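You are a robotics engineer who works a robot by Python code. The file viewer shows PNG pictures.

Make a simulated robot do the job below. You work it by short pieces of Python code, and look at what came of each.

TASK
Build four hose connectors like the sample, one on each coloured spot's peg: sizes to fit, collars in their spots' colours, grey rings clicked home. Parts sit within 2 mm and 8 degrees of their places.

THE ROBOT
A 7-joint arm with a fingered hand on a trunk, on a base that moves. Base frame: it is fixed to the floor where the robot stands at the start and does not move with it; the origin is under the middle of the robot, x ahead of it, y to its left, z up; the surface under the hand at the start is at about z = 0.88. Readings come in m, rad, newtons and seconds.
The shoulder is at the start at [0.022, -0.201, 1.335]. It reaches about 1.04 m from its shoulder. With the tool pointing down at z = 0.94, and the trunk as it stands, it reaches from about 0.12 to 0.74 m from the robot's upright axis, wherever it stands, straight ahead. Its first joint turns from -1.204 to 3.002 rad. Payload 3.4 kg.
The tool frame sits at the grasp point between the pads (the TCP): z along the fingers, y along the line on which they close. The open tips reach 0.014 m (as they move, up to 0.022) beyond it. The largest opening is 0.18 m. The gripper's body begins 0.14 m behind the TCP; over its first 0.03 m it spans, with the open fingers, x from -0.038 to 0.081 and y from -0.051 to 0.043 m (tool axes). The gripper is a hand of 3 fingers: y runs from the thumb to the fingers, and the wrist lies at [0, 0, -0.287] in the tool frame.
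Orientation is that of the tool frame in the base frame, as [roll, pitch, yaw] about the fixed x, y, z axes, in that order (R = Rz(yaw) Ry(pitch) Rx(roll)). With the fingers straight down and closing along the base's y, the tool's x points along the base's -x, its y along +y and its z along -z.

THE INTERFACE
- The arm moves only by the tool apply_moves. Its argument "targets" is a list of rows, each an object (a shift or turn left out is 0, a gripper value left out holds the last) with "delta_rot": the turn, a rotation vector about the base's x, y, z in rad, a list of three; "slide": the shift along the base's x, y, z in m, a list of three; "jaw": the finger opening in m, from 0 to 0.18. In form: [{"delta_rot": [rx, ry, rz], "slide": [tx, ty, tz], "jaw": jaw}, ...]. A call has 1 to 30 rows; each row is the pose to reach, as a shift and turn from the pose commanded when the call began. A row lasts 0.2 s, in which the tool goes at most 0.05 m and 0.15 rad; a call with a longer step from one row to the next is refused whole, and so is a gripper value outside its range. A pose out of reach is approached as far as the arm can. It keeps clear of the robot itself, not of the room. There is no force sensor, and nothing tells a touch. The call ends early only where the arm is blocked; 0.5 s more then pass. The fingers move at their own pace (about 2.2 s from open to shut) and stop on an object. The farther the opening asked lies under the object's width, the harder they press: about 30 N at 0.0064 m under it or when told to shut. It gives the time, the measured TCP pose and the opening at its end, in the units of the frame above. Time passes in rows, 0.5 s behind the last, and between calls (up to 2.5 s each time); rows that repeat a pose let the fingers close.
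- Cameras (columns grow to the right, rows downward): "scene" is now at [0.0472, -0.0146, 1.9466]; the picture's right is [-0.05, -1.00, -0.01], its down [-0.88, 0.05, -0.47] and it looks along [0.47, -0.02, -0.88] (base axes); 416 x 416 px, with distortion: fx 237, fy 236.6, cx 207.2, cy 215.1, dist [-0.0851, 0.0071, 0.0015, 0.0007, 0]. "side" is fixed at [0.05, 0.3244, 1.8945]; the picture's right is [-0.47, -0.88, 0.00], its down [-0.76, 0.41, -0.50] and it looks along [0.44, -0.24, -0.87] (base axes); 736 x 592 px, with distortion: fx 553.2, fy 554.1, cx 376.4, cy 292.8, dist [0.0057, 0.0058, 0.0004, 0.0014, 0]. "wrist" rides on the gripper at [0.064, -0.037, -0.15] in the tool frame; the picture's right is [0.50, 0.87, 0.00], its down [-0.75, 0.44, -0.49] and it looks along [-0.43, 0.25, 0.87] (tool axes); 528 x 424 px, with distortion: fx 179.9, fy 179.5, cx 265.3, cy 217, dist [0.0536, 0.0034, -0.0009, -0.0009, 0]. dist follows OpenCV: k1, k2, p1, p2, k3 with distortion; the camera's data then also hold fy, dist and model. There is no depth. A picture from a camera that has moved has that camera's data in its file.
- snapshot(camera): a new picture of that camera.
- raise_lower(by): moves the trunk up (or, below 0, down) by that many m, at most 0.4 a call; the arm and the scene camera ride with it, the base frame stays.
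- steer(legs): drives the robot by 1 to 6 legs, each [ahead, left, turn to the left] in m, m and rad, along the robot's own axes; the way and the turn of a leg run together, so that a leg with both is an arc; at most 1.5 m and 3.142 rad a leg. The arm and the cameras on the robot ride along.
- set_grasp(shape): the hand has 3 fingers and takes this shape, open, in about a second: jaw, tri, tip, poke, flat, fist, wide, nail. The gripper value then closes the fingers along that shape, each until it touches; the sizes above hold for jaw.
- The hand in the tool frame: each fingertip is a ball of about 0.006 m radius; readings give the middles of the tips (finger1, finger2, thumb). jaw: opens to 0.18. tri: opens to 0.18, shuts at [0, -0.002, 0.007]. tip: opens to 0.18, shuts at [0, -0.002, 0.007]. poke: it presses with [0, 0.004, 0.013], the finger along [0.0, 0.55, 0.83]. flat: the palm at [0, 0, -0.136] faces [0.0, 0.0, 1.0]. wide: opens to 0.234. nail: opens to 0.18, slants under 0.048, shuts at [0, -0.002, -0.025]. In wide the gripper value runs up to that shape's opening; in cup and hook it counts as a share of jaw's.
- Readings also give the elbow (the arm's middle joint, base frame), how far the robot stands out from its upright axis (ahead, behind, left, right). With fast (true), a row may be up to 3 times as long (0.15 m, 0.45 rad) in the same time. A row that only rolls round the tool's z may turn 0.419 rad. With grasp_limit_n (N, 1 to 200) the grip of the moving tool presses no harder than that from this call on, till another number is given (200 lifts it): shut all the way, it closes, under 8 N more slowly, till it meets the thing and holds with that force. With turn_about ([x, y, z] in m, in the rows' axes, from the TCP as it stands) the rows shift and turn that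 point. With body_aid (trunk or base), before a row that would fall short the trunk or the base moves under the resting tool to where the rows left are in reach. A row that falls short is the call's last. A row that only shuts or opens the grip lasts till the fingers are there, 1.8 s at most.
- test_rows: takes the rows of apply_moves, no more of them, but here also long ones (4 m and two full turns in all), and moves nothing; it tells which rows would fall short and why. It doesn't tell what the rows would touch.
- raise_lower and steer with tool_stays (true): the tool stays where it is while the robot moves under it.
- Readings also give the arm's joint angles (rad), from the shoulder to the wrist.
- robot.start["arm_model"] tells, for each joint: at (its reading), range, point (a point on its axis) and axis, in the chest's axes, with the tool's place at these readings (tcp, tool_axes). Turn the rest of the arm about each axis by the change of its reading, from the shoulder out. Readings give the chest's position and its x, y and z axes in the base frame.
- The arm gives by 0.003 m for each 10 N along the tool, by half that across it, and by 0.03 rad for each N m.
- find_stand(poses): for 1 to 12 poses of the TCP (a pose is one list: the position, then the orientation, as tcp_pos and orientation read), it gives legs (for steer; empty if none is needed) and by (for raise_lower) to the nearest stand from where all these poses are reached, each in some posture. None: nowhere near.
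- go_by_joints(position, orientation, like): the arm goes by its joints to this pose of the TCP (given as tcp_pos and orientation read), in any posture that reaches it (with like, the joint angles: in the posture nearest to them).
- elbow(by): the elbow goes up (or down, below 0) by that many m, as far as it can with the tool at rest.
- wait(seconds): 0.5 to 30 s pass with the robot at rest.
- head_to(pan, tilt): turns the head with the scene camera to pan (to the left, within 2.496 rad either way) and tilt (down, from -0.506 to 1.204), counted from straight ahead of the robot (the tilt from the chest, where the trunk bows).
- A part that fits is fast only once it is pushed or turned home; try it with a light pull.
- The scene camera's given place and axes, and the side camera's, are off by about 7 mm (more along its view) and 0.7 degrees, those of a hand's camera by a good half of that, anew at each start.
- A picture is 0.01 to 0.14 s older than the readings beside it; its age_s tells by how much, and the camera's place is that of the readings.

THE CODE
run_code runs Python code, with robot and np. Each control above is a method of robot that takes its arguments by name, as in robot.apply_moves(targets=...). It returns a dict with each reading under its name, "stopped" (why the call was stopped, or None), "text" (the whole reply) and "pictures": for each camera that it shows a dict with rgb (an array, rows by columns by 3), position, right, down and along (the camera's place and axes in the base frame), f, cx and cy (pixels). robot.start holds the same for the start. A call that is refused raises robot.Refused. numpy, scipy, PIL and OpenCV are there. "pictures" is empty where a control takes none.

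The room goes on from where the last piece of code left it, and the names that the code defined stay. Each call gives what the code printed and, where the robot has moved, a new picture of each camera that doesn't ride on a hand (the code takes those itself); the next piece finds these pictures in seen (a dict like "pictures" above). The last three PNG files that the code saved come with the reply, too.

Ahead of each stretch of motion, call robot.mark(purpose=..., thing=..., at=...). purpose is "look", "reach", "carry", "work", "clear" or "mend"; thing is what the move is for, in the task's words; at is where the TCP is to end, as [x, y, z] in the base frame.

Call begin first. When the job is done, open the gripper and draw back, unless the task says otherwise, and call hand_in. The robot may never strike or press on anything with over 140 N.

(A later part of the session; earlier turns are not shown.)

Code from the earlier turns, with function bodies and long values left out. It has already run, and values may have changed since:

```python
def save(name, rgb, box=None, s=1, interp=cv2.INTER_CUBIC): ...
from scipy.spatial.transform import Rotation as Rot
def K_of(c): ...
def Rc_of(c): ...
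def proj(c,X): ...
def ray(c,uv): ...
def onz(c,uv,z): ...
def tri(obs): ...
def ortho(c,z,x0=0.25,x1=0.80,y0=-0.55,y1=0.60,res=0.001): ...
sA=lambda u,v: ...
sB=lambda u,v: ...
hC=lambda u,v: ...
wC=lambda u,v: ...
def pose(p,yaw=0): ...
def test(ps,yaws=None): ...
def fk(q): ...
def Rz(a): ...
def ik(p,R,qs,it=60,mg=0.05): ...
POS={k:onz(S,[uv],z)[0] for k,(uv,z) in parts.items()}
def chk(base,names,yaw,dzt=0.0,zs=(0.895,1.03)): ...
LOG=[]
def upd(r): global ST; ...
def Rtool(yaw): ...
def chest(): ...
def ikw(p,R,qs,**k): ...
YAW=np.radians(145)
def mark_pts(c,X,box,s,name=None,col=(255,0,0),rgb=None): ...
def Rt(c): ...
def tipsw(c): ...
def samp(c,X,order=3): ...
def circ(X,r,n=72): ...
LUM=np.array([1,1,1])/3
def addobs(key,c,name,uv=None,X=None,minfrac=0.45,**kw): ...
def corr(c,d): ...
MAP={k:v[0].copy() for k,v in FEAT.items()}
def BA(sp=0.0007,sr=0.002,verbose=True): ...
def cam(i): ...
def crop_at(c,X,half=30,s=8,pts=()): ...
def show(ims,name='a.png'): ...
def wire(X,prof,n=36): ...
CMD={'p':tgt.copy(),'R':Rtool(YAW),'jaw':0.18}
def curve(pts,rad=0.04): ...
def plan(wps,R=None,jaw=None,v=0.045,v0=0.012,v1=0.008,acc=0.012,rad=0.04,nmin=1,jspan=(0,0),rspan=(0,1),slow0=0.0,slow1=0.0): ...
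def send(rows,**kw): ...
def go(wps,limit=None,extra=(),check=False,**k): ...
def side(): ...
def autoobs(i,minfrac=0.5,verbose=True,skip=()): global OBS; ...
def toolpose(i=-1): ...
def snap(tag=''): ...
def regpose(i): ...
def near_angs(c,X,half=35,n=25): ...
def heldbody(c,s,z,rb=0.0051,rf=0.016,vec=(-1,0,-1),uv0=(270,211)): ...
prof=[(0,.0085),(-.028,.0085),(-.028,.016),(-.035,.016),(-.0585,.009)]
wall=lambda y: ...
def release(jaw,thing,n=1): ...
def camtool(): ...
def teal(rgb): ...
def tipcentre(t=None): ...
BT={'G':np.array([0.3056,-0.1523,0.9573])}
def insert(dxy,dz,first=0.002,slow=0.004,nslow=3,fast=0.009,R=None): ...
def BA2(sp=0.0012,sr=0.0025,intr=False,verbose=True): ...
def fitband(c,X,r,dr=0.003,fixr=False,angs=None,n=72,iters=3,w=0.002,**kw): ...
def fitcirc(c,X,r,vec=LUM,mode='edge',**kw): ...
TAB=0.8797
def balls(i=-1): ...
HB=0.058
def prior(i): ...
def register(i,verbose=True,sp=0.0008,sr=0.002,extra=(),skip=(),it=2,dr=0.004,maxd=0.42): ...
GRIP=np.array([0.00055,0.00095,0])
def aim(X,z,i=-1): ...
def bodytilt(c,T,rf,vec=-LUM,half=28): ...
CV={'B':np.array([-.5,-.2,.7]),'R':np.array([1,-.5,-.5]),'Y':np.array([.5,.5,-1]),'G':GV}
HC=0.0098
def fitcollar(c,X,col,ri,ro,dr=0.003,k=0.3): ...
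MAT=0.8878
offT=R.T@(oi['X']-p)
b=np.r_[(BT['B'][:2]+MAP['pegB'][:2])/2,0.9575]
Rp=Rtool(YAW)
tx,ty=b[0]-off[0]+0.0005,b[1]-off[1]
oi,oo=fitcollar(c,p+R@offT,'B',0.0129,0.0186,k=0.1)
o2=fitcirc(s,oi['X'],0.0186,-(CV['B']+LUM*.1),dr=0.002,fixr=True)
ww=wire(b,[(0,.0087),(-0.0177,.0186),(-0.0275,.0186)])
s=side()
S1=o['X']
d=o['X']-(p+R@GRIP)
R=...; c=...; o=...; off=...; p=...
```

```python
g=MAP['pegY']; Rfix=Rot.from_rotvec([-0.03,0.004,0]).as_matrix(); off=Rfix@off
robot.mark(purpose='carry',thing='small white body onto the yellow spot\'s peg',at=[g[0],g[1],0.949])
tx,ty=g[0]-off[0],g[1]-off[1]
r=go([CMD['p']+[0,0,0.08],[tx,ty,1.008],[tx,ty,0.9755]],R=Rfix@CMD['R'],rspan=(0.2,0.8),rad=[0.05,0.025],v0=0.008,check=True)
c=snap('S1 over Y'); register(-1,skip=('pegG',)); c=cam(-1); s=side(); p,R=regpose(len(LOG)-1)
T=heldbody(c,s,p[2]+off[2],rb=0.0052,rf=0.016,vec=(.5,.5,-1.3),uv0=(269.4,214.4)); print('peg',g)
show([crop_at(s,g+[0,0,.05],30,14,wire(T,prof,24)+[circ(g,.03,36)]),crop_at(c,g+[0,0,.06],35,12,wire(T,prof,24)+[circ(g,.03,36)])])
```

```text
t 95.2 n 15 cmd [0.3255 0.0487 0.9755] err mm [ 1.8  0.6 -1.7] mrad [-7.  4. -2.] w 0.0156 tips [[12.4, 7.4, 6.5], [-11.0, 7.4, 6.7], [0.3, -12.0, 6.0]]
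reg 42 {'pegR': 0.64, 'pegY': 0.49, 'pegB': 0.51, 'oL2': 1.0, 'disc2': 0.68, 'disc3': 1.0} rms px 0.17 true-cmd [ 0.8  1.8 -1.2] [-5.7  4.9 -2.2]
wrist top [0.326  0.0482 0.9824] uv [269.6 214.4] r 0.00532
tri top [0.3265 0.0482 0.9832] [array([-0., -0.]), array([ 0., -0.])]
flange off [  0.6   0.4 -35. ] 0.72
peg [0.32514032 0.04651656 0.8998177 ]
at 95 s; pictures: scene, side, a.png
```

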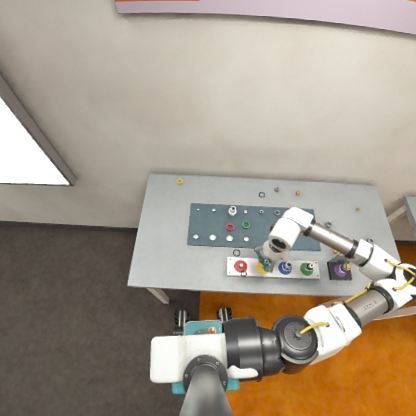

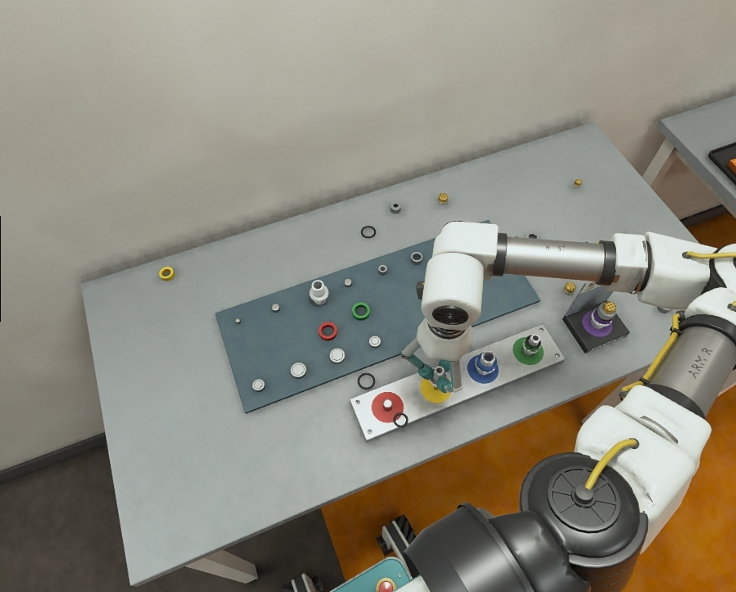

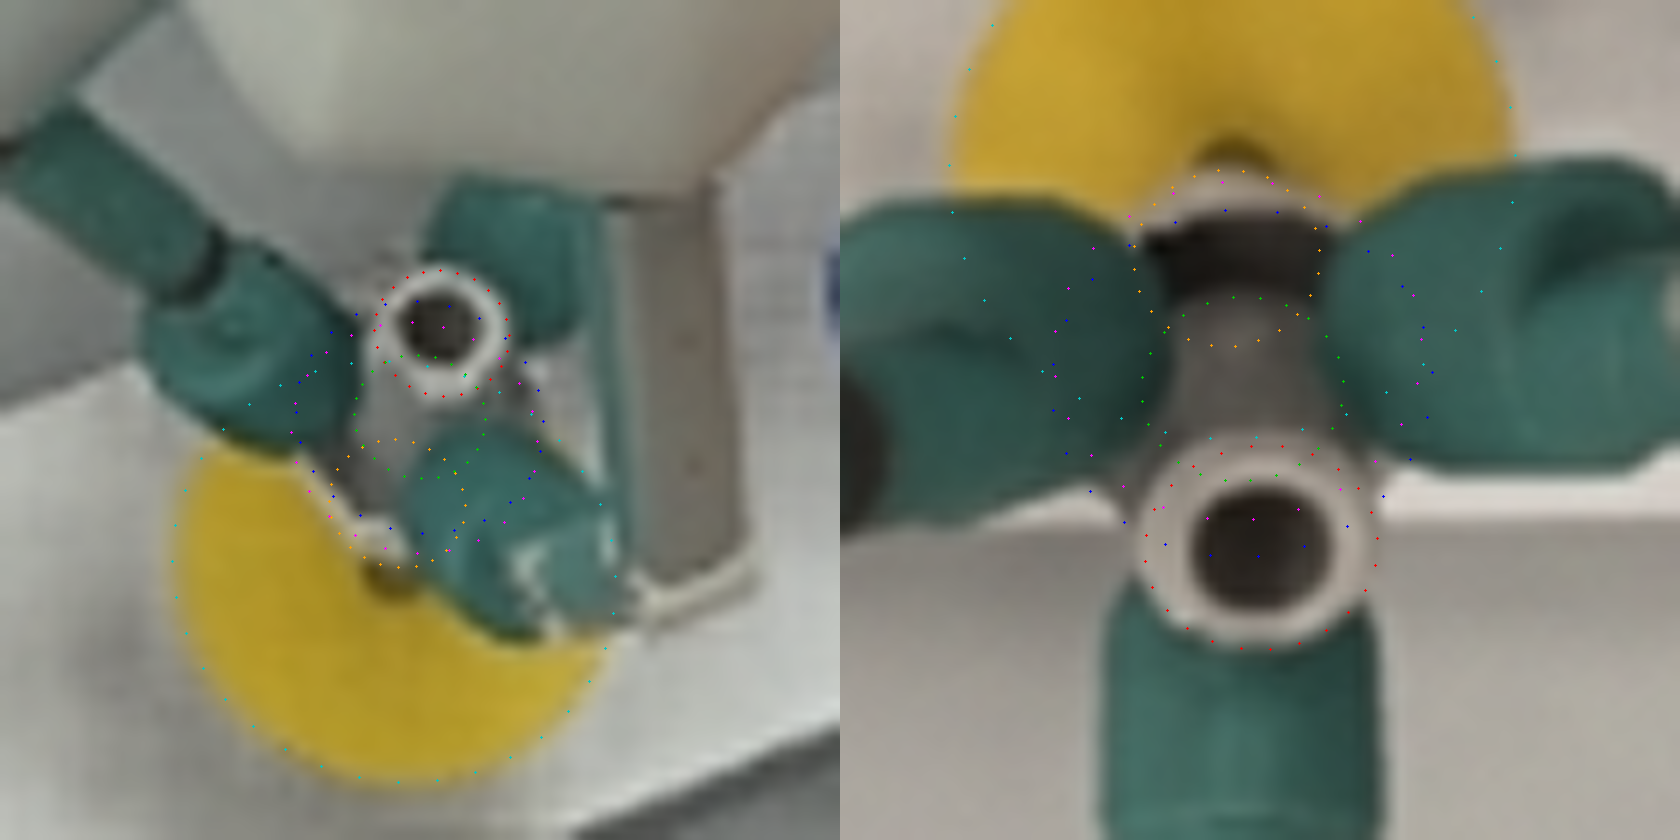

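```python
r=send([{'slide':[-0.0012,-0.0012,-0.001]},{'slide':[-0.0012,-0.0012,-0.0035]},{'slide':[-0.0012,-0.0012,-0.0065]},{'slide':[-0.0012,-0.0012,-0.010]}])
c=snap('S1 in Y'); register(-1,skip=('pegG',)); c=cam(-1); s=side(); p,R=regpose(len(LOG)-1)
T=heldbody(c,s,p[2]+0.0087,rb=0.0052,rf=0.016,vec=(.5,.5,-1.3),uv0=(269.4,214.4))
uv=proj(c,T)[0]
if np.linalg.norm(uv-[269.6,214.4])<1.0 and p[2]-CMD['p'][2]<0.001:
    dz=T[2]-0.9575+0.0008; d=(g-T)[:2]*0.6
    r=send([{'slide':[float(d[0]),float(d[1]),-float(dz*f_)]} for f_ in (0.4,0.8,1)])
    c=snap('S1 down'); register(-1,skip=('pegG',)); c=cam(-1); s=side()
    T=heldbody(c,s,0.9575,rb=0.0052,rf=0.016,vec=(.5,.5,-1.3),uv0=(269.4,214.4))
```

```text
t 96.4 n 4 cmd [0.3243 0.0475 0.9655] err mm [ 1.1  0.7 -1.1] mrad [-7.  4. -2.] w 0.0155 tips [[11.0, 7.3, 7.2], [-11.5, 6.6, 7.6], [-0.1, -12.0, 6.7]]
reg 43 {'pegR': 0.56, 'pegY': 0.51, 'pegB': 0.5, 'oL2': 1.0, 'disc2': 0.54, 'disc3': 0.75} rms px 0.29 true-cmd [-0.6  1.2 -0.6] [-4.9  4.4 -1.9]
wrist top [0.3236 0.0468 0.9736] uv [269.2 214.6] r 0.00526
tri top [0.3235 0.0468 0.9736] [array([0., 0.]), array([-0.,  0.])]
flange off [  1.6   1.2 -35. ] 0.64
t 97.5 n 3 cmd [0.3252 0.0473 0.9486] err mm [-1.3 -0.7  1.5] mrad [-6.  3. -2.] w 0.0155 tips [[11.0, 7.3, 7.2], [-11.5, 6.6, 7.6], [-0.1, -12.0, 6.7]]
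reg 44 {'pegR': 0.57, 'pegY': 0.44, 'pegB': 0.46, 'oL2': 1.0, 'disc3': 0.58} rms px 0.29 true-cmd [-1.4  0.8  0.1] [-4.7  4.3 -1.9]
wrist top [0.3238 0.046  0.9575] uv [269.4 214.6] r 0.00525
tri top [0.3241 0.046  0.9579] [array([-0.1, -0. ]), array([ 0., -0.])]
flange off [  0.9   0.6 -35. ] 0.92
at 98 s; pictures: scene, side
```

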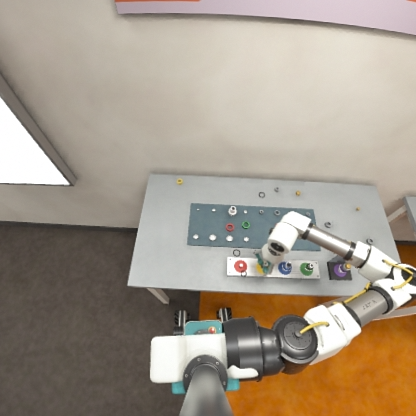

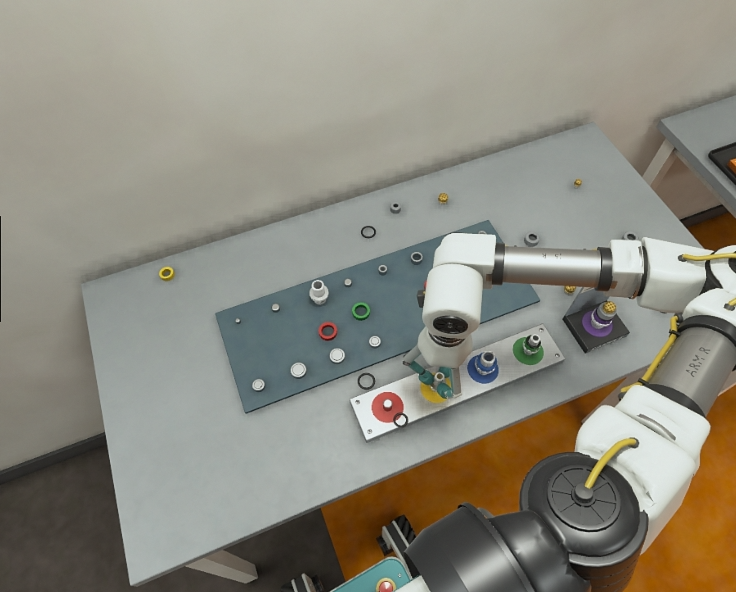

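```python
def wristext(q,A,nrm):
    P,RR,pts,axs=fk(q); a6=A@axs[5]; a5=A@axs[4]
    # forearm side of joint 6's axis
    w=A@(pts[4]+axs[4]*((pts[5]-pts[4])@axs[4])-pts[5]); u=a6*np.sign(a6@w)
    c6=A@(pts[5]-P); sn=u@nrm
    return (c6@nrm)+max(0.08*sn,-0.03*sn)+0.024*np.sqrt(1-sn*sn)+0.02, np.degrees(np.arcsin(sn))
nrm=np.array([np.cos(np.radians(-5.5)),np.sin(np.radians(-5.5)),0])
print('at green collar',wristext(LOG[13]['q'],np.eye(3),nrm),LOG[13]['q'])
Y=np.array([0.822,0.4225,0.893])
for base in [(0.06,0.33,30),(0.0,0.47,30),(0.0,0.45,45),(-0.06,0.55,60),(-0.08,0.5,75),(-0.08,0.47,90),(-0.08,0.55,90),(-0.06,0.62,90)]:
    th=np.radians(base[2]); A=Rz(th); cpos=np.array([base[0],base[1],1.334])+A@[0.007,0.004,0]
    out=[]
    for lean in (0,3):
        Rw=Rot.from_rotvec(np.cross([0,0,1],nrm)*-np.radians(lean)).as_matrix()@Rtool(np.radians(265))
        qs=LOG[13]['q'].copy(); qs[6]=-2.0; qs[1]+=th*0.9
        q,e,el=ik(A.T@(Y-cpos),A.T@Rw,qs,it=200)
        out.append((round(e,4),q.round(2).tolist(),np.round(wristext(q,A,nrm),3).tolist(),round(el[2]+1.334,2)))
    print(base,*out,sep='\n   ')
print('cabinet foot',onz(cam(2),[wC(0,610),wC(130,605)],0).round(2),onz(cam(28),[wC(0,665),wC(300,648)],0).round(2),'stool',onz(cam(7),[wC(880,612),wC(1040,622)],0).round(2))
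```

```text
at green collar (np.float64(0.06087545020327284), np.float64(14.148930787374173)) [ 1.326  0.445 -1.435  0.599 -1.717  1.4   -0.808]
(0.06, 0.33, 30)
   (np.float64(0.0), [1.31, 0.54, -1.44, 0.61, -1.69, 1.38, -2.46], [0.089, 39.389], np.float64(1.25))
   (np.float64(0.0), [1.31, 0.58, -1.46, 0.72, -1.72, 1.35, -2.39], [0.078, 43.591], np.float64(1.25))
(0.0, 0.47, 30)
   (np.float64(0.0), [1.3, 0.63, -1.41, 0.36, -1.65, 1.37, -2.81], [0.069, 19.562], np.float64(1.25))
   (np.float64(0.0), [1.29, 0.7, -1.42, 0.53, -1.67, 1.33, -2.71], [0.061, 25.283], np.float64(1.25))
(0.0, 0.45, 45)
   (np.float64(0.0), [1.2, 1.06, -1.41, 0.72, -1.56, 1.33, -2.63], [0.081, 29.783], np.float64(1.26))
   (np.float64(0.0), [1.2, 1.11, -1.42, 0.82, -1.59, 1.28, -2.56], [0.069, 33.597], np.float64(1.27))
(-0.06, 0.55, 60)
   (np.float64(0.0041), [0.54, 1.34, -0.66, 0.49, -1.57, 1.34, -2.95], [0.057, 11.071], np.float64(1.26))
   (np.float64(0.0), [0.97, 1.45, -1.52, 0.6, -1.15, 1.16, -2.93], [0.046, 12.839], np.float64(1.29))
(-0.08, 0.5, 75)
   (np.float64(0.0134), [1.76, 1.68, -2.52, 0.59, -0.93, 1.14, -2.95], [0.05, 10.743], np.float64(1.31))
   (np.float64(0.0033), [1.78, 1.69, -2.52, 0.6, -0.96, 1.11, -2.95], [0.042, 11.187], np.float64(1.3))
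(-0.08, 0.47, 90)
   (np.float64(0.012), [2.0, 2.04, -2.08, 0.51, -1.57, 1.33, -2.95], [0.051, 10.487], np.float64(1.26))
   (np.float64(0.0025), [1.98, 2.06, -2.07, 0.54, -1.57, 1.29, -2.95], [0.043, 11.149], np.float64(1.26))
(-0.08, 0.55, 90)
   (np.float64(0.0395), [1.79, 2.15, -2.13, 0.59, -1.37, 1.23, -2.95], [0.04, 6.786], np.float64(1.26))
   (np.float64(0.031), [1.79, 2.17, -2.09, 0.61, -1.42, 1.2, -2.95], [0.029, 7.159], np.float64(1.25))
(-0.06, 0.62, 90)
   (np.float64(0.0627), [1.73, 2.29, -2.06, 0.65, -1.43, 1.21, -2.95], [0.03, 2.739], np.float64(1.26))
   (np.float64(0.0544), [1.73, 2.31, -2.04, 0.69, -1.44, 1.17, -2.95], [0.019, 3.629], np.float64(1.26))
cabinet foot [[-1.01  2.93  0.  ]
 [-1.07  2.41  0.  ]] [[-1.01  3.26  0.  ]
 [-1.14  1.88  0.  ]] stool [[-1.33 -1.6   0.  ]
 [-1.4  -2.24  0.  ]]
at 98 s; pictures: none, as the robot has not moved
```

```python
release(0.04,'small white body on the yellow peg')
c=snap('S1 released'); register(-1,skip=('pegG',)); s=side(); g=MAP['pegY']
T=heldbody(cam(-1),s,0.9575,rb=0.0052,rf=0.016,vec=(.5,.5,-1.3),uv0=(269.4,214.4)); BT['Y']=T
o=fitcirc(s,[0.822,0.4225,TAB+HC],0.0095,CV['Y']+LUM*.5,dr=0.003); POS['colY']=o['X']; print('colY',o['X'],o['r'],o['frac'])
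X=POS['colY']
robot.mark(purpose='reach',thing='small yellow collar near the wall',at=[X[0],X[1],TAB+0.014])
r=go([CMD['p']+[0,0,0.06],[0.56,-0.185,1.01]],R=Rtool(np.radians(25)),rspan=(0.12,1),rad=0.03,v1=0.015,jaw=0.046,jspan=(0.3,1),check=True)
print(r['text'])
Hs=dict(robot.snapshot(camera='scene')['pictures']['scene'])
save('a.png',Hs['rgb'],(110,270,270,400),6)
```

```text
t 98.9 n 1 cmd [0.3252 0.0473 0.9486] err mm [-1.1 -0.7  1.6] mrad [-7.  4. -2.] w 0.0407 tips [[23.6, 13.1, 7.2], [-22.9, 12.8, 7.5], [-0.9, -25.6, 6.8]]
reg 45 {'pegR': 0.53, 'pegY': 0.46, 'pegB': 0.43, 'oL2': 1.0, 'oS1': 0.4, 'disc3': 0.58} rms px 0.29 true-cmd [-1.2  0.8  0.3] [-5.1  4.7 -1.8]
wrist top [0.3247 0.0459 0.9575] uv [269.4 213.7] r 0.00525
tri top [0.3248 0.046  0.9574] [array([-0.1, -0. ]), array([ 0.1, -0. ])]
flange off [  0.3   0.  -35. ] 0.96
colY [0.82314653 0.42233009 0.8895    ] 0.009212769631094964 1.0
t 103.8 n 18 cmd [ 0.56  -0.185  1.01 ] err mm [0.2 0.6 0.6] mrad [ 1. -2. -2.] w 0.0477 tips [[25.3, 15.4, 7.2], [-25.8, 15.6, 6.8], [0.5, -30.3, 6.8]]
time_s: 103.8
tcp_pos: [0.5602, -0.1844, 1.0106]
orientation: [-3.142, 0.002, -2.707]
width: 0.0477
shape: jaw
fingertips: [[0.0253, 0.0154, 0.0072], [-0.0258, 0.0156, 0.0068], [0.0005, -0.0303, 0.0068]]
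joint angles: [1.363, 1.168, -1.342, 1.175, -1.662, 1.56, 1.138]
elbow: [0.2035, -0.2192, 1.3029]
joints allow a turn about the tool's z of: [1.745, -4.014]
trunk travel left (down, up): [-0.441, 0.102]
robot x, y, heading: [-0.0023, 0.3204, 0.004]
stands out: [0.608, 0.263, 0.246, 0.632]
chest position: [0.0042, 0.322, 1.3339]
chest axes: [[1.0, 0.0044, -0.0087], [-0.0044, 1.0, 0.0004], [0.0087, -0.0004, 1.0]]
head pan, tilt: [-0.051, 1.08]
at 104 s; pictures: scene, side, a.png
```

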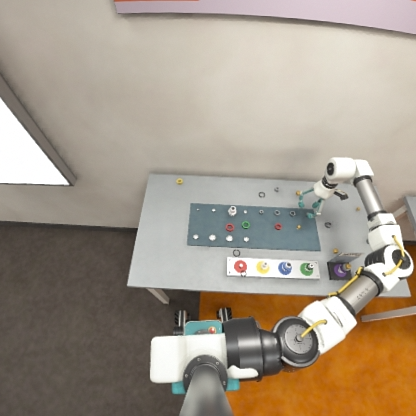

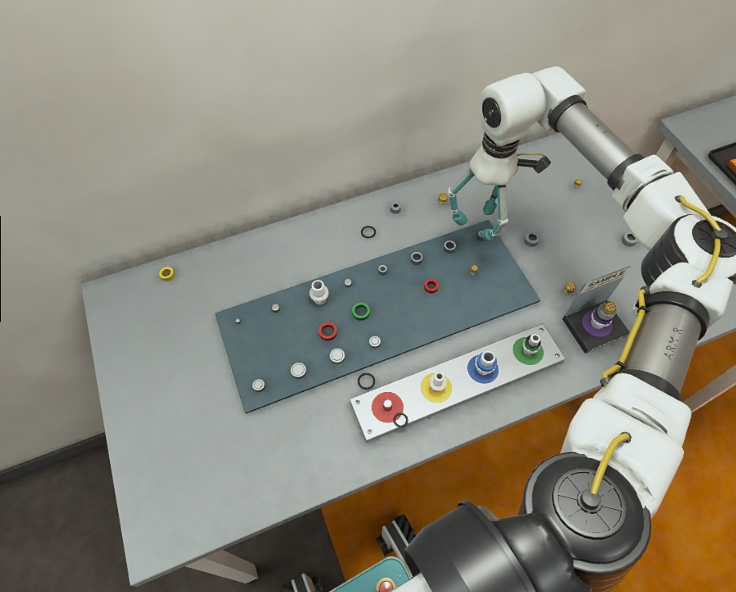

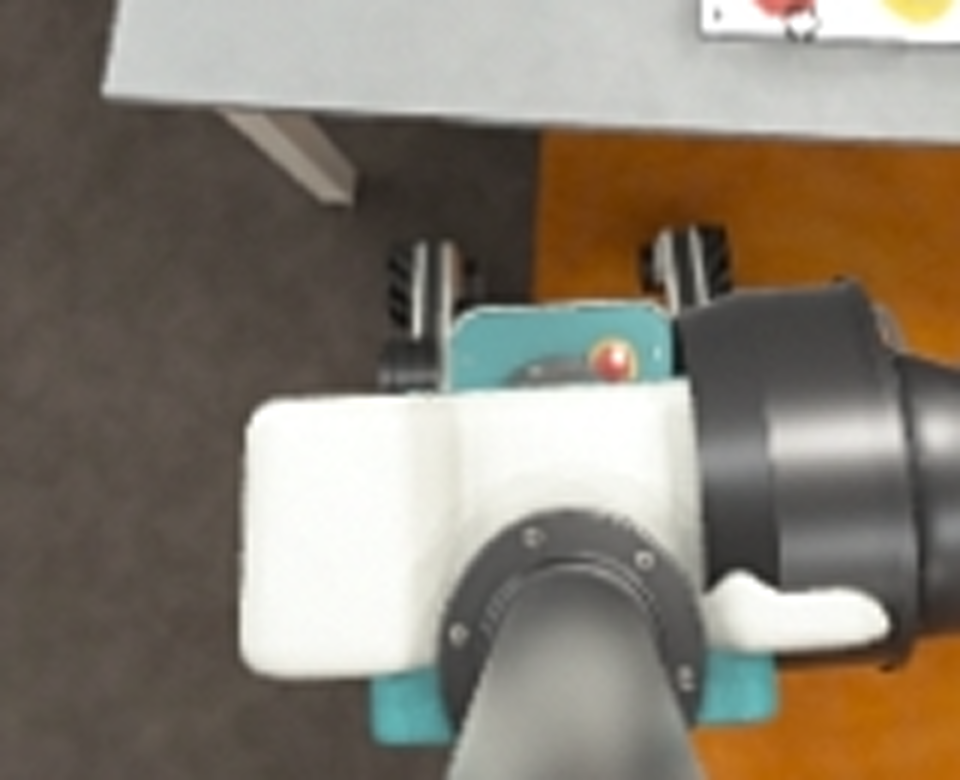

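```python
f6=lambda u,v:((u+.5)/6-.5+110,(v+.5)/6-.5+270)
leg=onz(Hs,[f6(320,205),f6(352,207),f6(356,175)],0.0); fr_=onz(Hs,[f6(430,242),f6(690,227),f6(390,260),f6(730,245)],0.08); print(leg.round(3),fr_.round(3))
if leg[:,0].min()-fr_[:,0].max()>0.03:
    r=upd(robot.steer(legs=[[-0.02,0.615,0.0],[0.195,0.0,0.0]])); print(r['text'])
```

```text
[[0.307 0.655 0.   ]
 [0.303 0.613 0.   ]
 [0.343 0.608 0.   ]] [[0.247 0.503 0.08 ]
 [0.25  0.18  0.08 ]
 [0.227 0.552 0.08 ]
 [0.226 0.132 0.08 ]]
time_s: 108.6
tcp_pos: [0.7332, 0.4231, 1.0084]
orientation: [3.14, -0.001, -2.699]
width: 0.0477
shape: jaw
fingertips: [[0.0253, 0.0154, 0.0072], [-0.0258, 0.0156, 0.0068], [0.0005, -0.0303, 0.0068]]
joint angles: [1.368, 1.162, -1.342, 1.183, -1.665, 1.571, 1.15]
elbow: [0.3741, 0.3891, 1.3022]
trunk travel left (down, up): [-0.439, 0.103]
robot x, y, heading: [0.1666, 0.9325, 0.007]
stands out: [0.61, 0.281, 0.251, 0.637]
chest position: [0.174, 0.9192, 1.3328]
chest axes: [[0.9999, 0.0097, -0.0094], [-0.0096, 0.9999, 0.0064], [0.0094, -0.0063, 0.9999]]
head pan, tilt: [-0.051, 1.08]
at 109 s; pictures: scene, side
```

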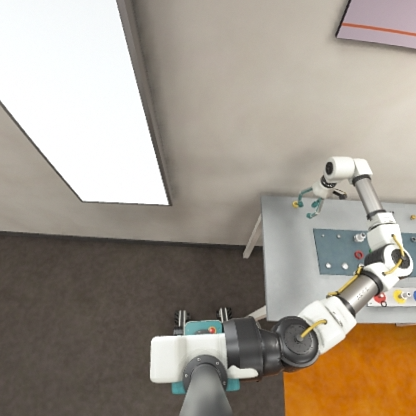

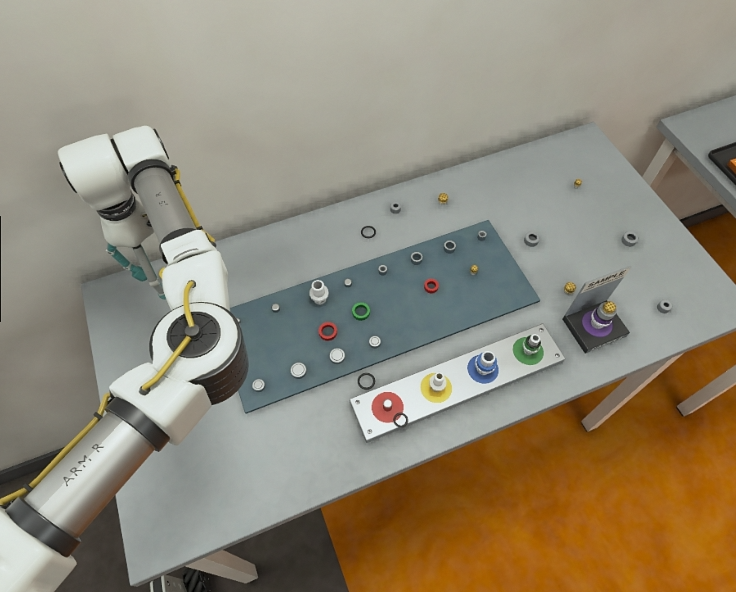

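```python
def resync():
    c=snap('sync'); pc,Rc=toolpose()
    CMD['p']=(pc+c['tcp'])/2; CMD['R']=Rot.from_matrix([Rc,Rt(c)]).mean().as_matrix(); c['cp']=CMD['p'].copy(); c['cR']=CMD['R'].copy()
    print('sync',CMD['p'].round(4),Rot.from_matrix(CMD['R']).as_euler('xyz').round(4)); return c
c=resync(); register(-1); c=cam(-1); save('a.png',c['rgb'],None,2)
oi,oo=fitcollar(c,X,'Y',0.0095,0.0148,dr=0.004)
r=go([[X[0]-0.012,X[1],0.975],[X[0],X[1],0.918]],R=Rtool(np.radians(25)),rad=0.03,v=0.03,check=True); print(r['stands out'],r['robot x, y, heading'],r['joint angles'])
c=snap('over colY'); register(-1); c=cam(-1); save('b.png',c['rgb'],None,2)
oi,oo=fitcollar(c,X,'Y',0.0095,0.0148,dr=0.004)
print(wristext(np.array(r['joint angles']),chest()[1],nrm))
```

```text
sync [0.7324 0.4231 1.008 ] [ 3.1389e+00 -4.0000e-04 -2.7002e+00]
reg 46 {} rms px 0.00 true-cmd [0. 0. 0.] [ 0. -0. -0.]
collar in [0.8215 0.4196 0.8895] 0.0107 0.39 [219.3 203.3] out [0.8222 0.4216 0.8895] 0.0155 0.46
t 111.2 n 6 cmd [0.8231 0.4223 0.918 ] err mm [-1.  -0.  -0.5] mrad [1. 2. 6.] w 0.0477 tips [[25.3, 15.4, 7.2], [-25.8, 15.6, 6.8], [0.5, -30.3, 6.8]]
[0.699, 0.281, 0.251, 0.623] [0.1665, 0.9326, 0.007] [1.302, 0.834, -1.347, 0.632, -1.698, 1.429, 0.925]
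reg 47 {} rms px 0.00 true-cmd [-0.7  0.1  0.5] [2.5 1.4 4.1]
collar in [0.8223 0.4223 0.8895] 0.0093 1.0 [266.4 197.4] out [0.8223 0.4224 0.8895] 0.0149 1.0
(np.float64(0.046306066171583164), np.float64(-6.194768805926346))
at 111 s; pictures: scene, side, a.png, b.png
```

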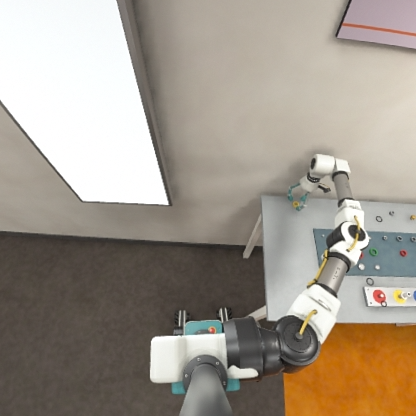

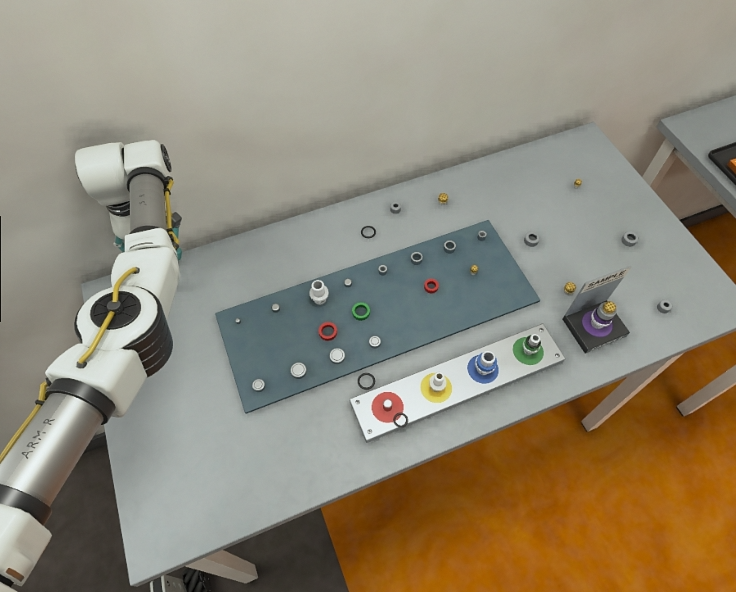

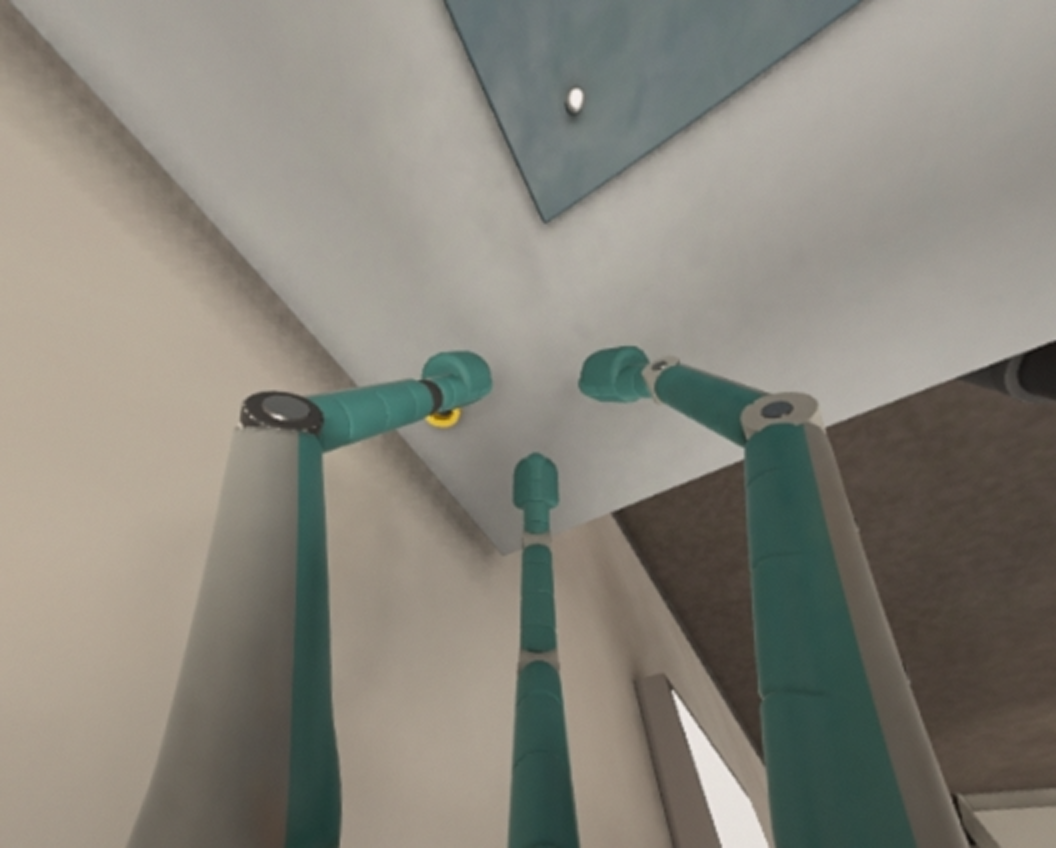

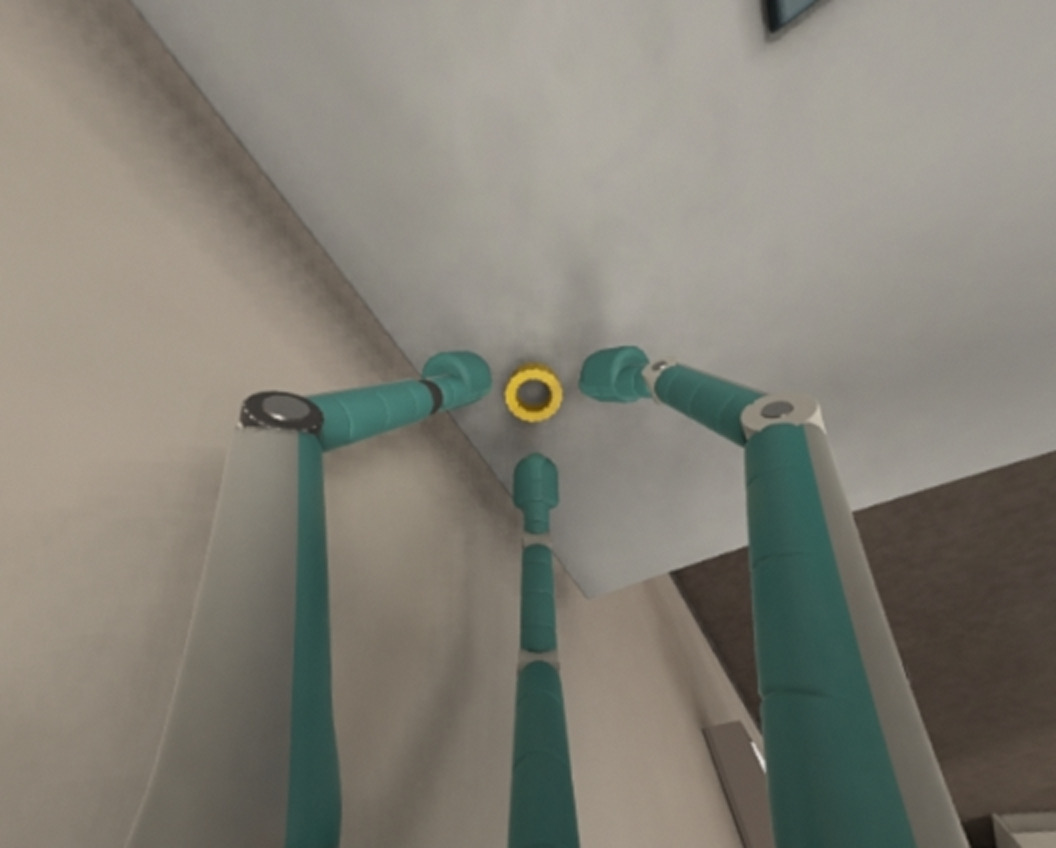

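```python
X=(oi['X']+oo['X'])/2; t=aim(X,TAB+0.0137); print(t)
r=go([[t[0],t[1],0.906],t],v=0.015,v1=0.004,acc=0.005,rad=0.005,jaw=0.042)
c=snap('at colY'); register(-1); c=cam(-1); p,R=regpose(len(LOG)-1)
oi,oo=fitcollar(c,X,'Y',0.0095,0.0148); d=oi['X']-(p+R@GRIP); print('off',(d*1000).round(1),p)
if np.linalg.norm(d[:2])<0.003 and p[2]<TAB+0.0152:
    d=d*0.6
    r=send([{'slide':[float(d[0]),float(d[1]),0.0],'jaw':0.0}],grasp_limit_n=9)
    c=snap('closed colY'); register(-1); c=cam(-1); p,R=regpose(len(LOG)-1)
    oi,oo=fitcollar(c,X,'Y',0.0095,0.0148); offT=R.T@(oi['X']-p); print('offT',(offT*1000).round(1),tipcentre())
show([crop_at(c,X,50,10)],'b.png')
```

```text
[0.82392503 0.42161425 0.89316575]
t 112.1 n 3 cmd [0.8239 0.4216 0.8932] err mm [0.8 0.2 2.6] mrad [3. 0. 4.] w 0.0426 tips [[23.4, 12.6, 6.6], [-22.6, 14.2, 7.1], [-0.3, -26.8, 6.8]]
reg 48 {} rms px 0.00 true-cmd [0.1 0.  2.7] [3.9 1.3 3.8]
collar in [0.822  0.4232 0.8895] 0.0093 0.97 [269.2 207.1] out [0.8223 0.4233 0.8895] 0.015 0.99
off [-1.1  0.9 -6.4] [0.82400555 0.42164281 0.89590616]
at 112 s; pictures: scene, side, b.png
```

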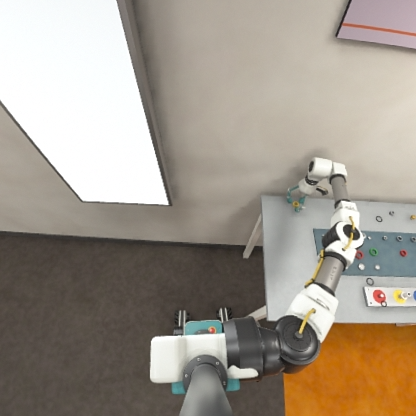

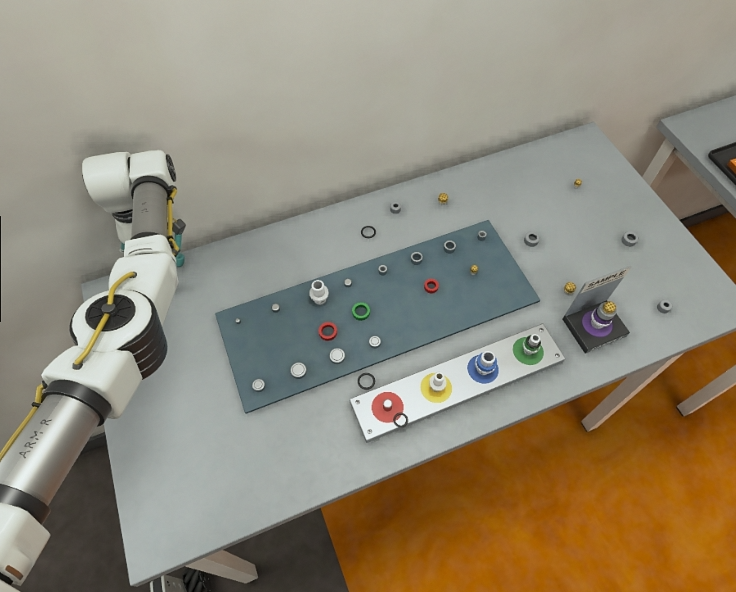

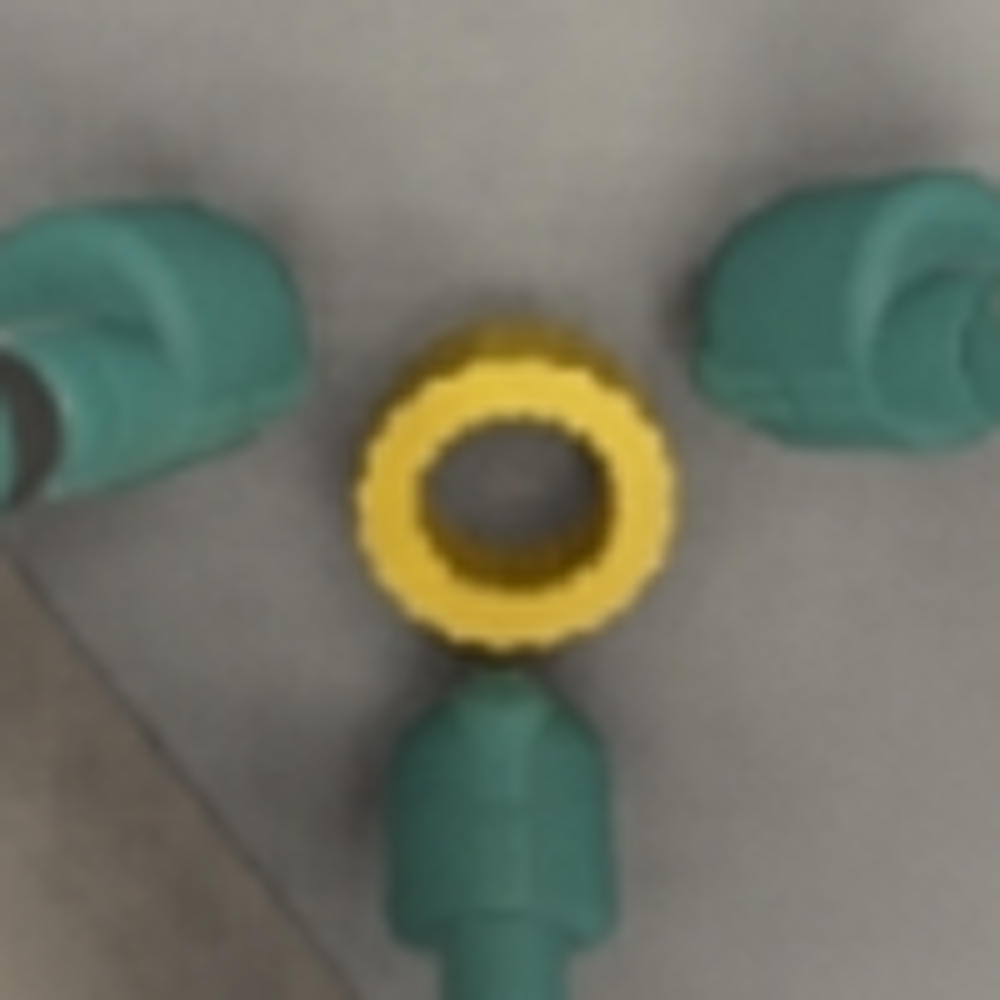

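```python
r=send([{'slide':[-0.0003,0.0002,0.0],'jaw':0.0}],grasp_limit_n=9)
c=snap('closed colY'); register(-1); c=cam(-1); p,R=regpose(len(LOG)-1)
oi,oo=fitcollar(c,X,'Y',0.0095,0.0148); offT=R.T@(oi['X']-p); print('offT',(offT*1000).round(1),tipcentre()); uvY=oi['uv']
robot.mark(purpose='carry',thing='yellow collar onto the yellow spot\'s body',at=[BT['Y'][0],BT['Y'][1],0.945])
r=send([{'slide':[0,0,0.006]},{'slide':[-0.002,0,0.018]}])
c=snap('lift colY'); register(-1); c=cam(-1); p,R=regpose(len(LOG)-1)
oi,oo=fitcollar(c,p+R@offT,'Y',0.0095,0.0148); print(tipcentre())
show([crop_at(c,p,50,10)],'b.png')
```

```text
t 113.5 n 1 cmd [0.8236 0.4218 0.8932] err mm [ 0.1 -1.1  0.9] mrad [ 2. -0.  4.] w 0.0291 tips [[17.2, 10.3, 6.8], [-15.2, 9.7, 6.9], [-0.5, -19.3, 6.6]]
reg 49 {} rms px 0.00 true-cmd [ 0.1 -0.   1.5] [2.4 0.9 4. ]
collar in [0.8218 0.4218 0.8895] 0.0092 1.0 [268.2 206.6] out [0.8221 0.422  0.8895] 0.0149 0.79
offT [1.7 0.8 5.2] (array([ 0.00118922, -0.00021805,  0.00676667]), np.float64(0.019156574068891572))
t 114.4 n 2 cmd [0.8216 0.4218 0.9112] err mm [ 0.4 -0.5  0.9] mrad [ 2. -0.  4.] w 0.0288 tips [[17.2, 10.3, 6.8], [-15.2, 9.7, 6.9], [-0.5, -19.3, 6.6]]
reg 50 {} rms px 0.00 true-cmd [-0.1  0.2  0.5] [ 2.8 -0.6  3.9]
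collar in [0.8193 0.422  0.9065] 0.0093 0.94 [268.5 206.4] out [0.8197 0.4221 0.9065] 0.0149 0.81
(array([ 0.00118922, -0.00021805,  0.00676667]), np.float64(0.019156574068891572))
at 114 s; pictures: scene, side, b.png
```

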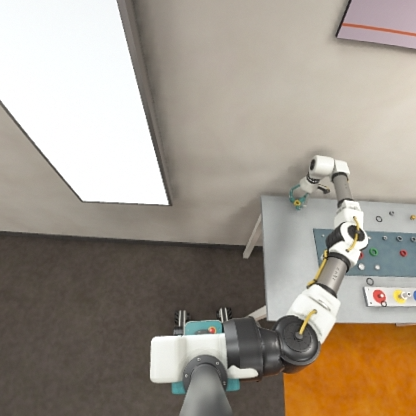

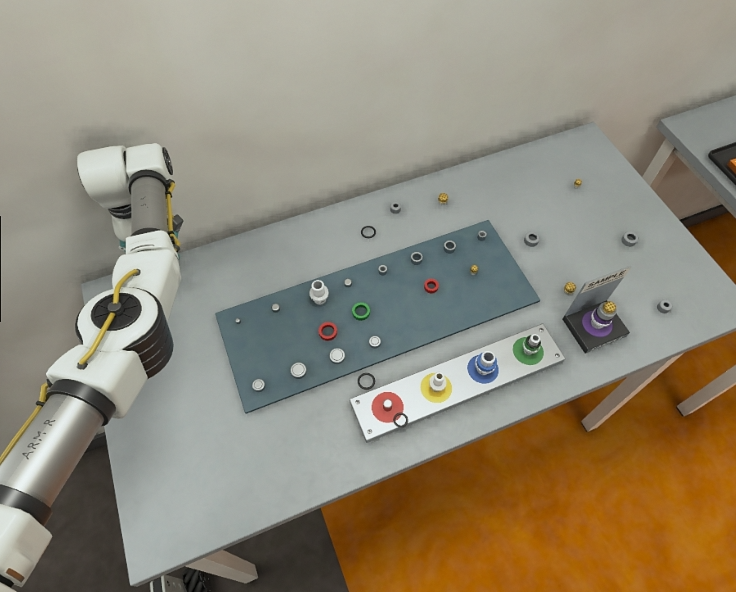

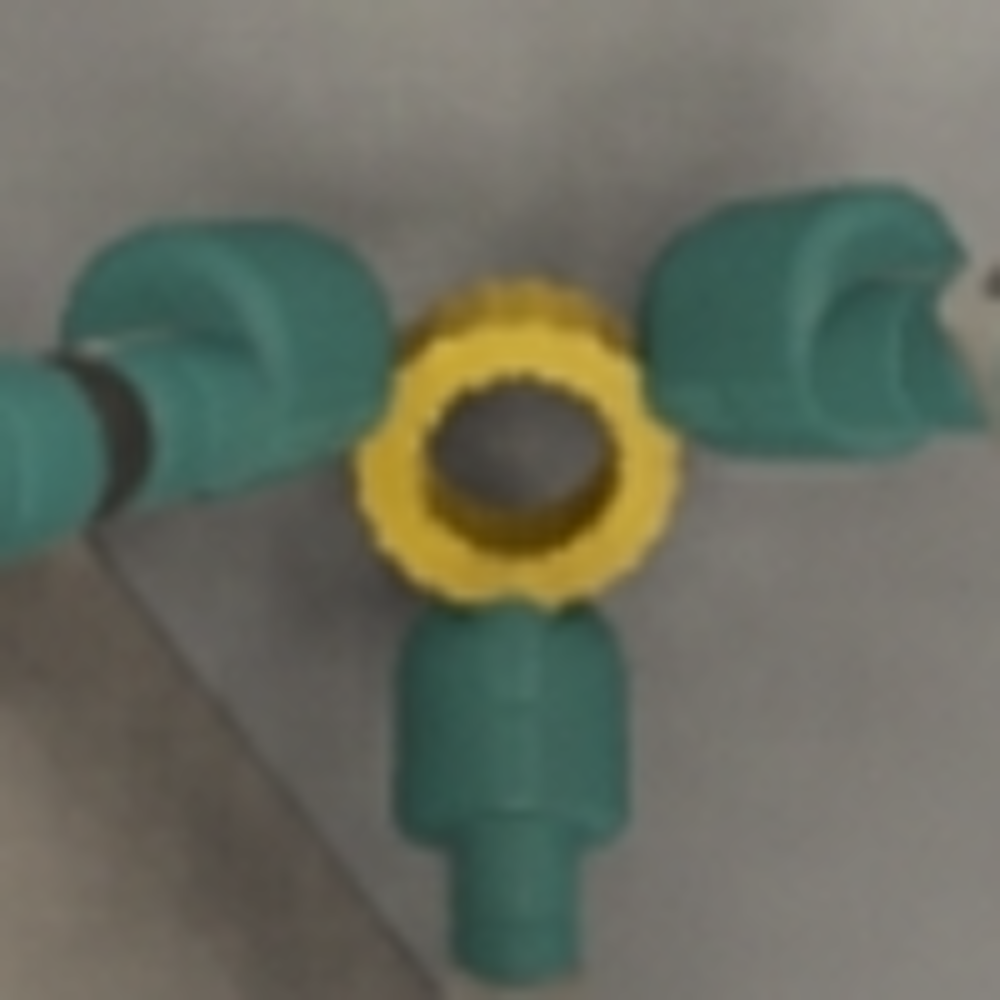

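```python
r=go([CMD['p']+[-0.03,0,0.095],[0.58,0.60,1.01]],R=Rtool(YAW),rspan=(0.12,1),rad=0.05,v1=0.012,check=True)
r=upd(robot.steer(legs=[[-0.185,0.0,0.0],[0.012,-0.63,0.0]])); print(r['text'])
c=resync(); register(-1,skip=('pegG',)); save('a.png',c['rgb'],None,2)
```

```text
t 118.8 n 18 cmd [0.58 0.6  1.01] err mm [-1.2 -0.3  1.9] mrad [ 4.  6. -3.] w 0.0273 tips [[17.2, 10.3, 6.8], [-15.2, 9.7, 6.9], [0.5, -18.3, 6.5]]
time_s: 123.7
tcp_pos: [0.408, -0.0414, 1.0127]
orientation: [-3.136, 0.003, -0.624]
width: 0.0272
shape: jaw
fingertips: [[0.0171, 0.0095, 0.0072], [-0.0145, 0.0106, 0.0072], [-0.0004, -0.0179, 0.0051]]
joint angles: [1.326, 1.333, -1.372, 1.974, -1.641, 1.55, -0.311]
elbow: [0.1435, -0.2769, 1.3115]
trunk travel left (down, up): [-0.44, 0.102]
robot x, y, heading: [0.002, 0.2896, -0.002]
stands out: [0.508, 0.268, 0.262, 0.648]
chest position: [0.0035, 0.2853, 1.3354]
chest axes: [[1.0, 0.0023, -0.0079], [-0.0022, 1.0, 0.0047], [0.0079, -0.0047, 1.0]]
head pan, tilt: [-0.051, 1.08]
sync [ 0.4078 -0.041   1.0133] [-3.1351  0.0038 -0.6238]
reg 51 {'pegY': 0.36, 'oL2': 1.0, 'oS1': 0.44, 'disc3': 1.0} rms px 0.15 true-cmd [-0.1 -0.6  0.2] [-0.3  0.1  0.2]
at 124 s; pictures: scene, side, a.png
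```

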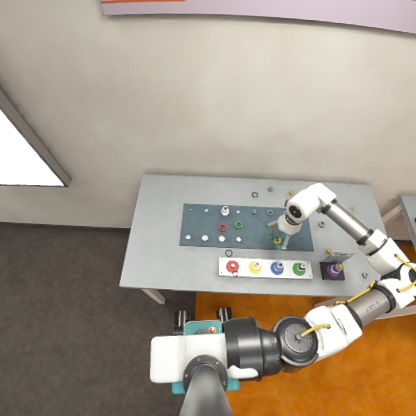

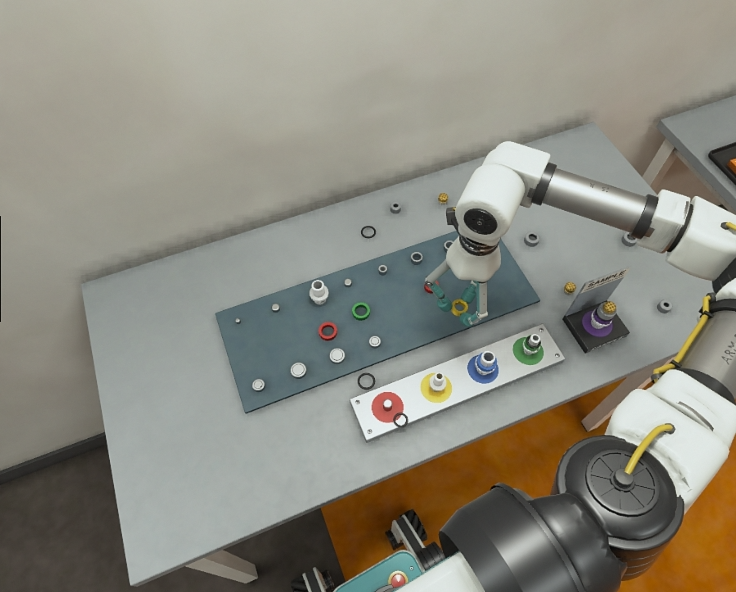

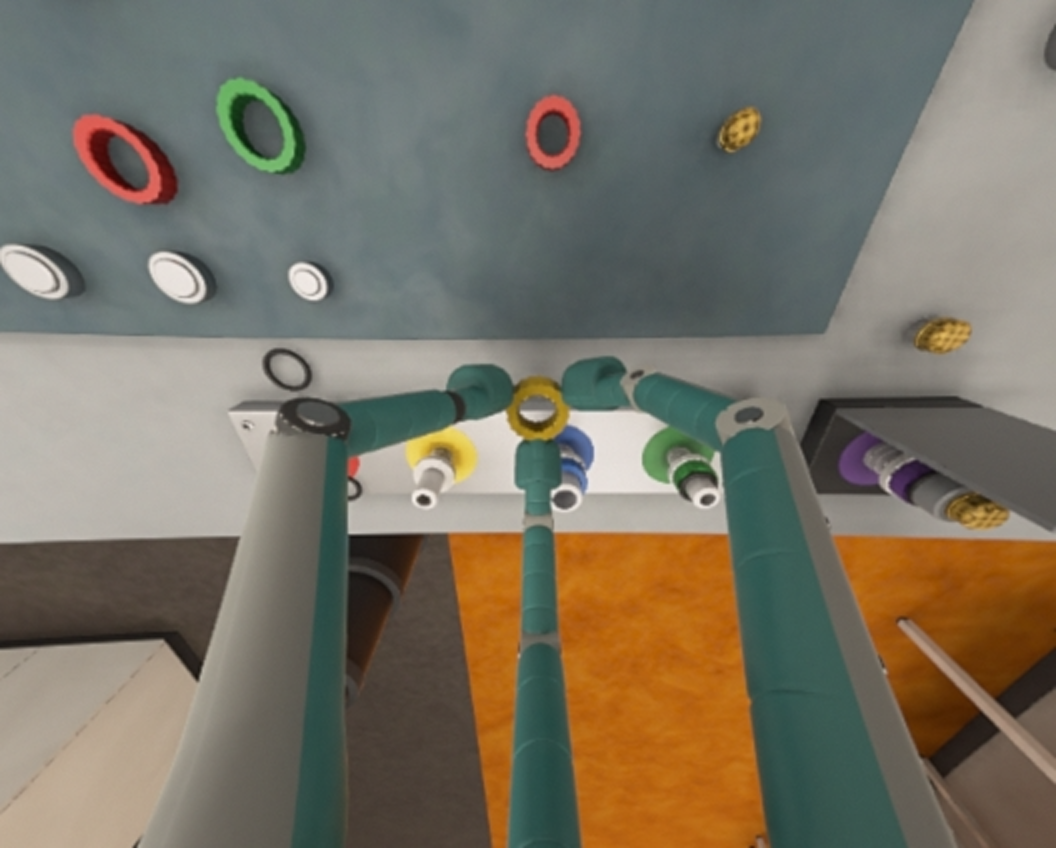

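```python
CMD['R']=Rot.from_rotvec([0.003,0.001,-0.010]).as_matrix()@Rtool(YAW); CMD['p'][2]=1.0122
b=np.r_[(BT['Y'][:2]*2+MAP['pegY'][:2])/3,0.9575]; Rp=Rtool(YAW); off=Rp@offT
tx,ty=b[0]-off[0],b[1]-off[1]
r=go([[tx,ty,1.005],[tx,ty,0.9765]],R=Rp,rad=0.025,v=0.03,v1=0.005,acc=0.008,check=True)
c=snap('colY over Y'); register(-1,skip=('pegG',)); c=cam(-1); p,R=regpose(len(LOG)-1); s=side()
oi,oo=fitcollar(c,p+R@offT,'Y',0.0094,0.0149,k=0.1)
o2=fitcirc(s,oi['X'],0.0149,-(CV['Y']+LUM*.1),dr=0.002,fixr=True); print('side',o2['X'].round(4),o2['frac'],tri([(c,oo['uv']),(s,o2['uv'])]), 'body',b)
ww=wire(b,[(0,.0078),(0,.0052)])+[circ(oi['X'],.0094,36)]
show([crop_at(c,p-[0,0,.01],35,12,ww),crop_at(s,p-[0,0,.015],20,21,ww)],'b.png')
```

```text
t 126.8 n 7 cmd [0.3239 0.0478 0.9765] err mm [ 1.8 -0.2  0.7] mrad [-2. -2. -2.] w 0.028 tips [[16.4, 9.5, 7.2], [-15.9, 8.3, 7.6], [0.0, -18.7, 5.7]]
reg 52 {'pegR': 0.57, 'pegY': 0.47, 'pegB': 0.47, 'oL2': 1.0, 'disc2': 0.74, 'disc3': 1.0} rms px 0.16 true-cmd [0.7 0.4 0.1] [-1.6 -2.7 -4.1]
collar in [0.3252 0.047  0.9714] 0.0093 0.9 [267.8 206.9] out [0.3251 0.0469 0.9714] 0.0146 0.72
side [0.3253 0.047  0.9714] 0.7083333333333334 (array([0.32524393, 0.04694398, 0.97153076]), [array([-0.1, -0. ]), array([ 0., -0.])]) body [0.32487507 0.04610307 0.9575    ]
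at 127 s; pictures: scene, side, b.png
```

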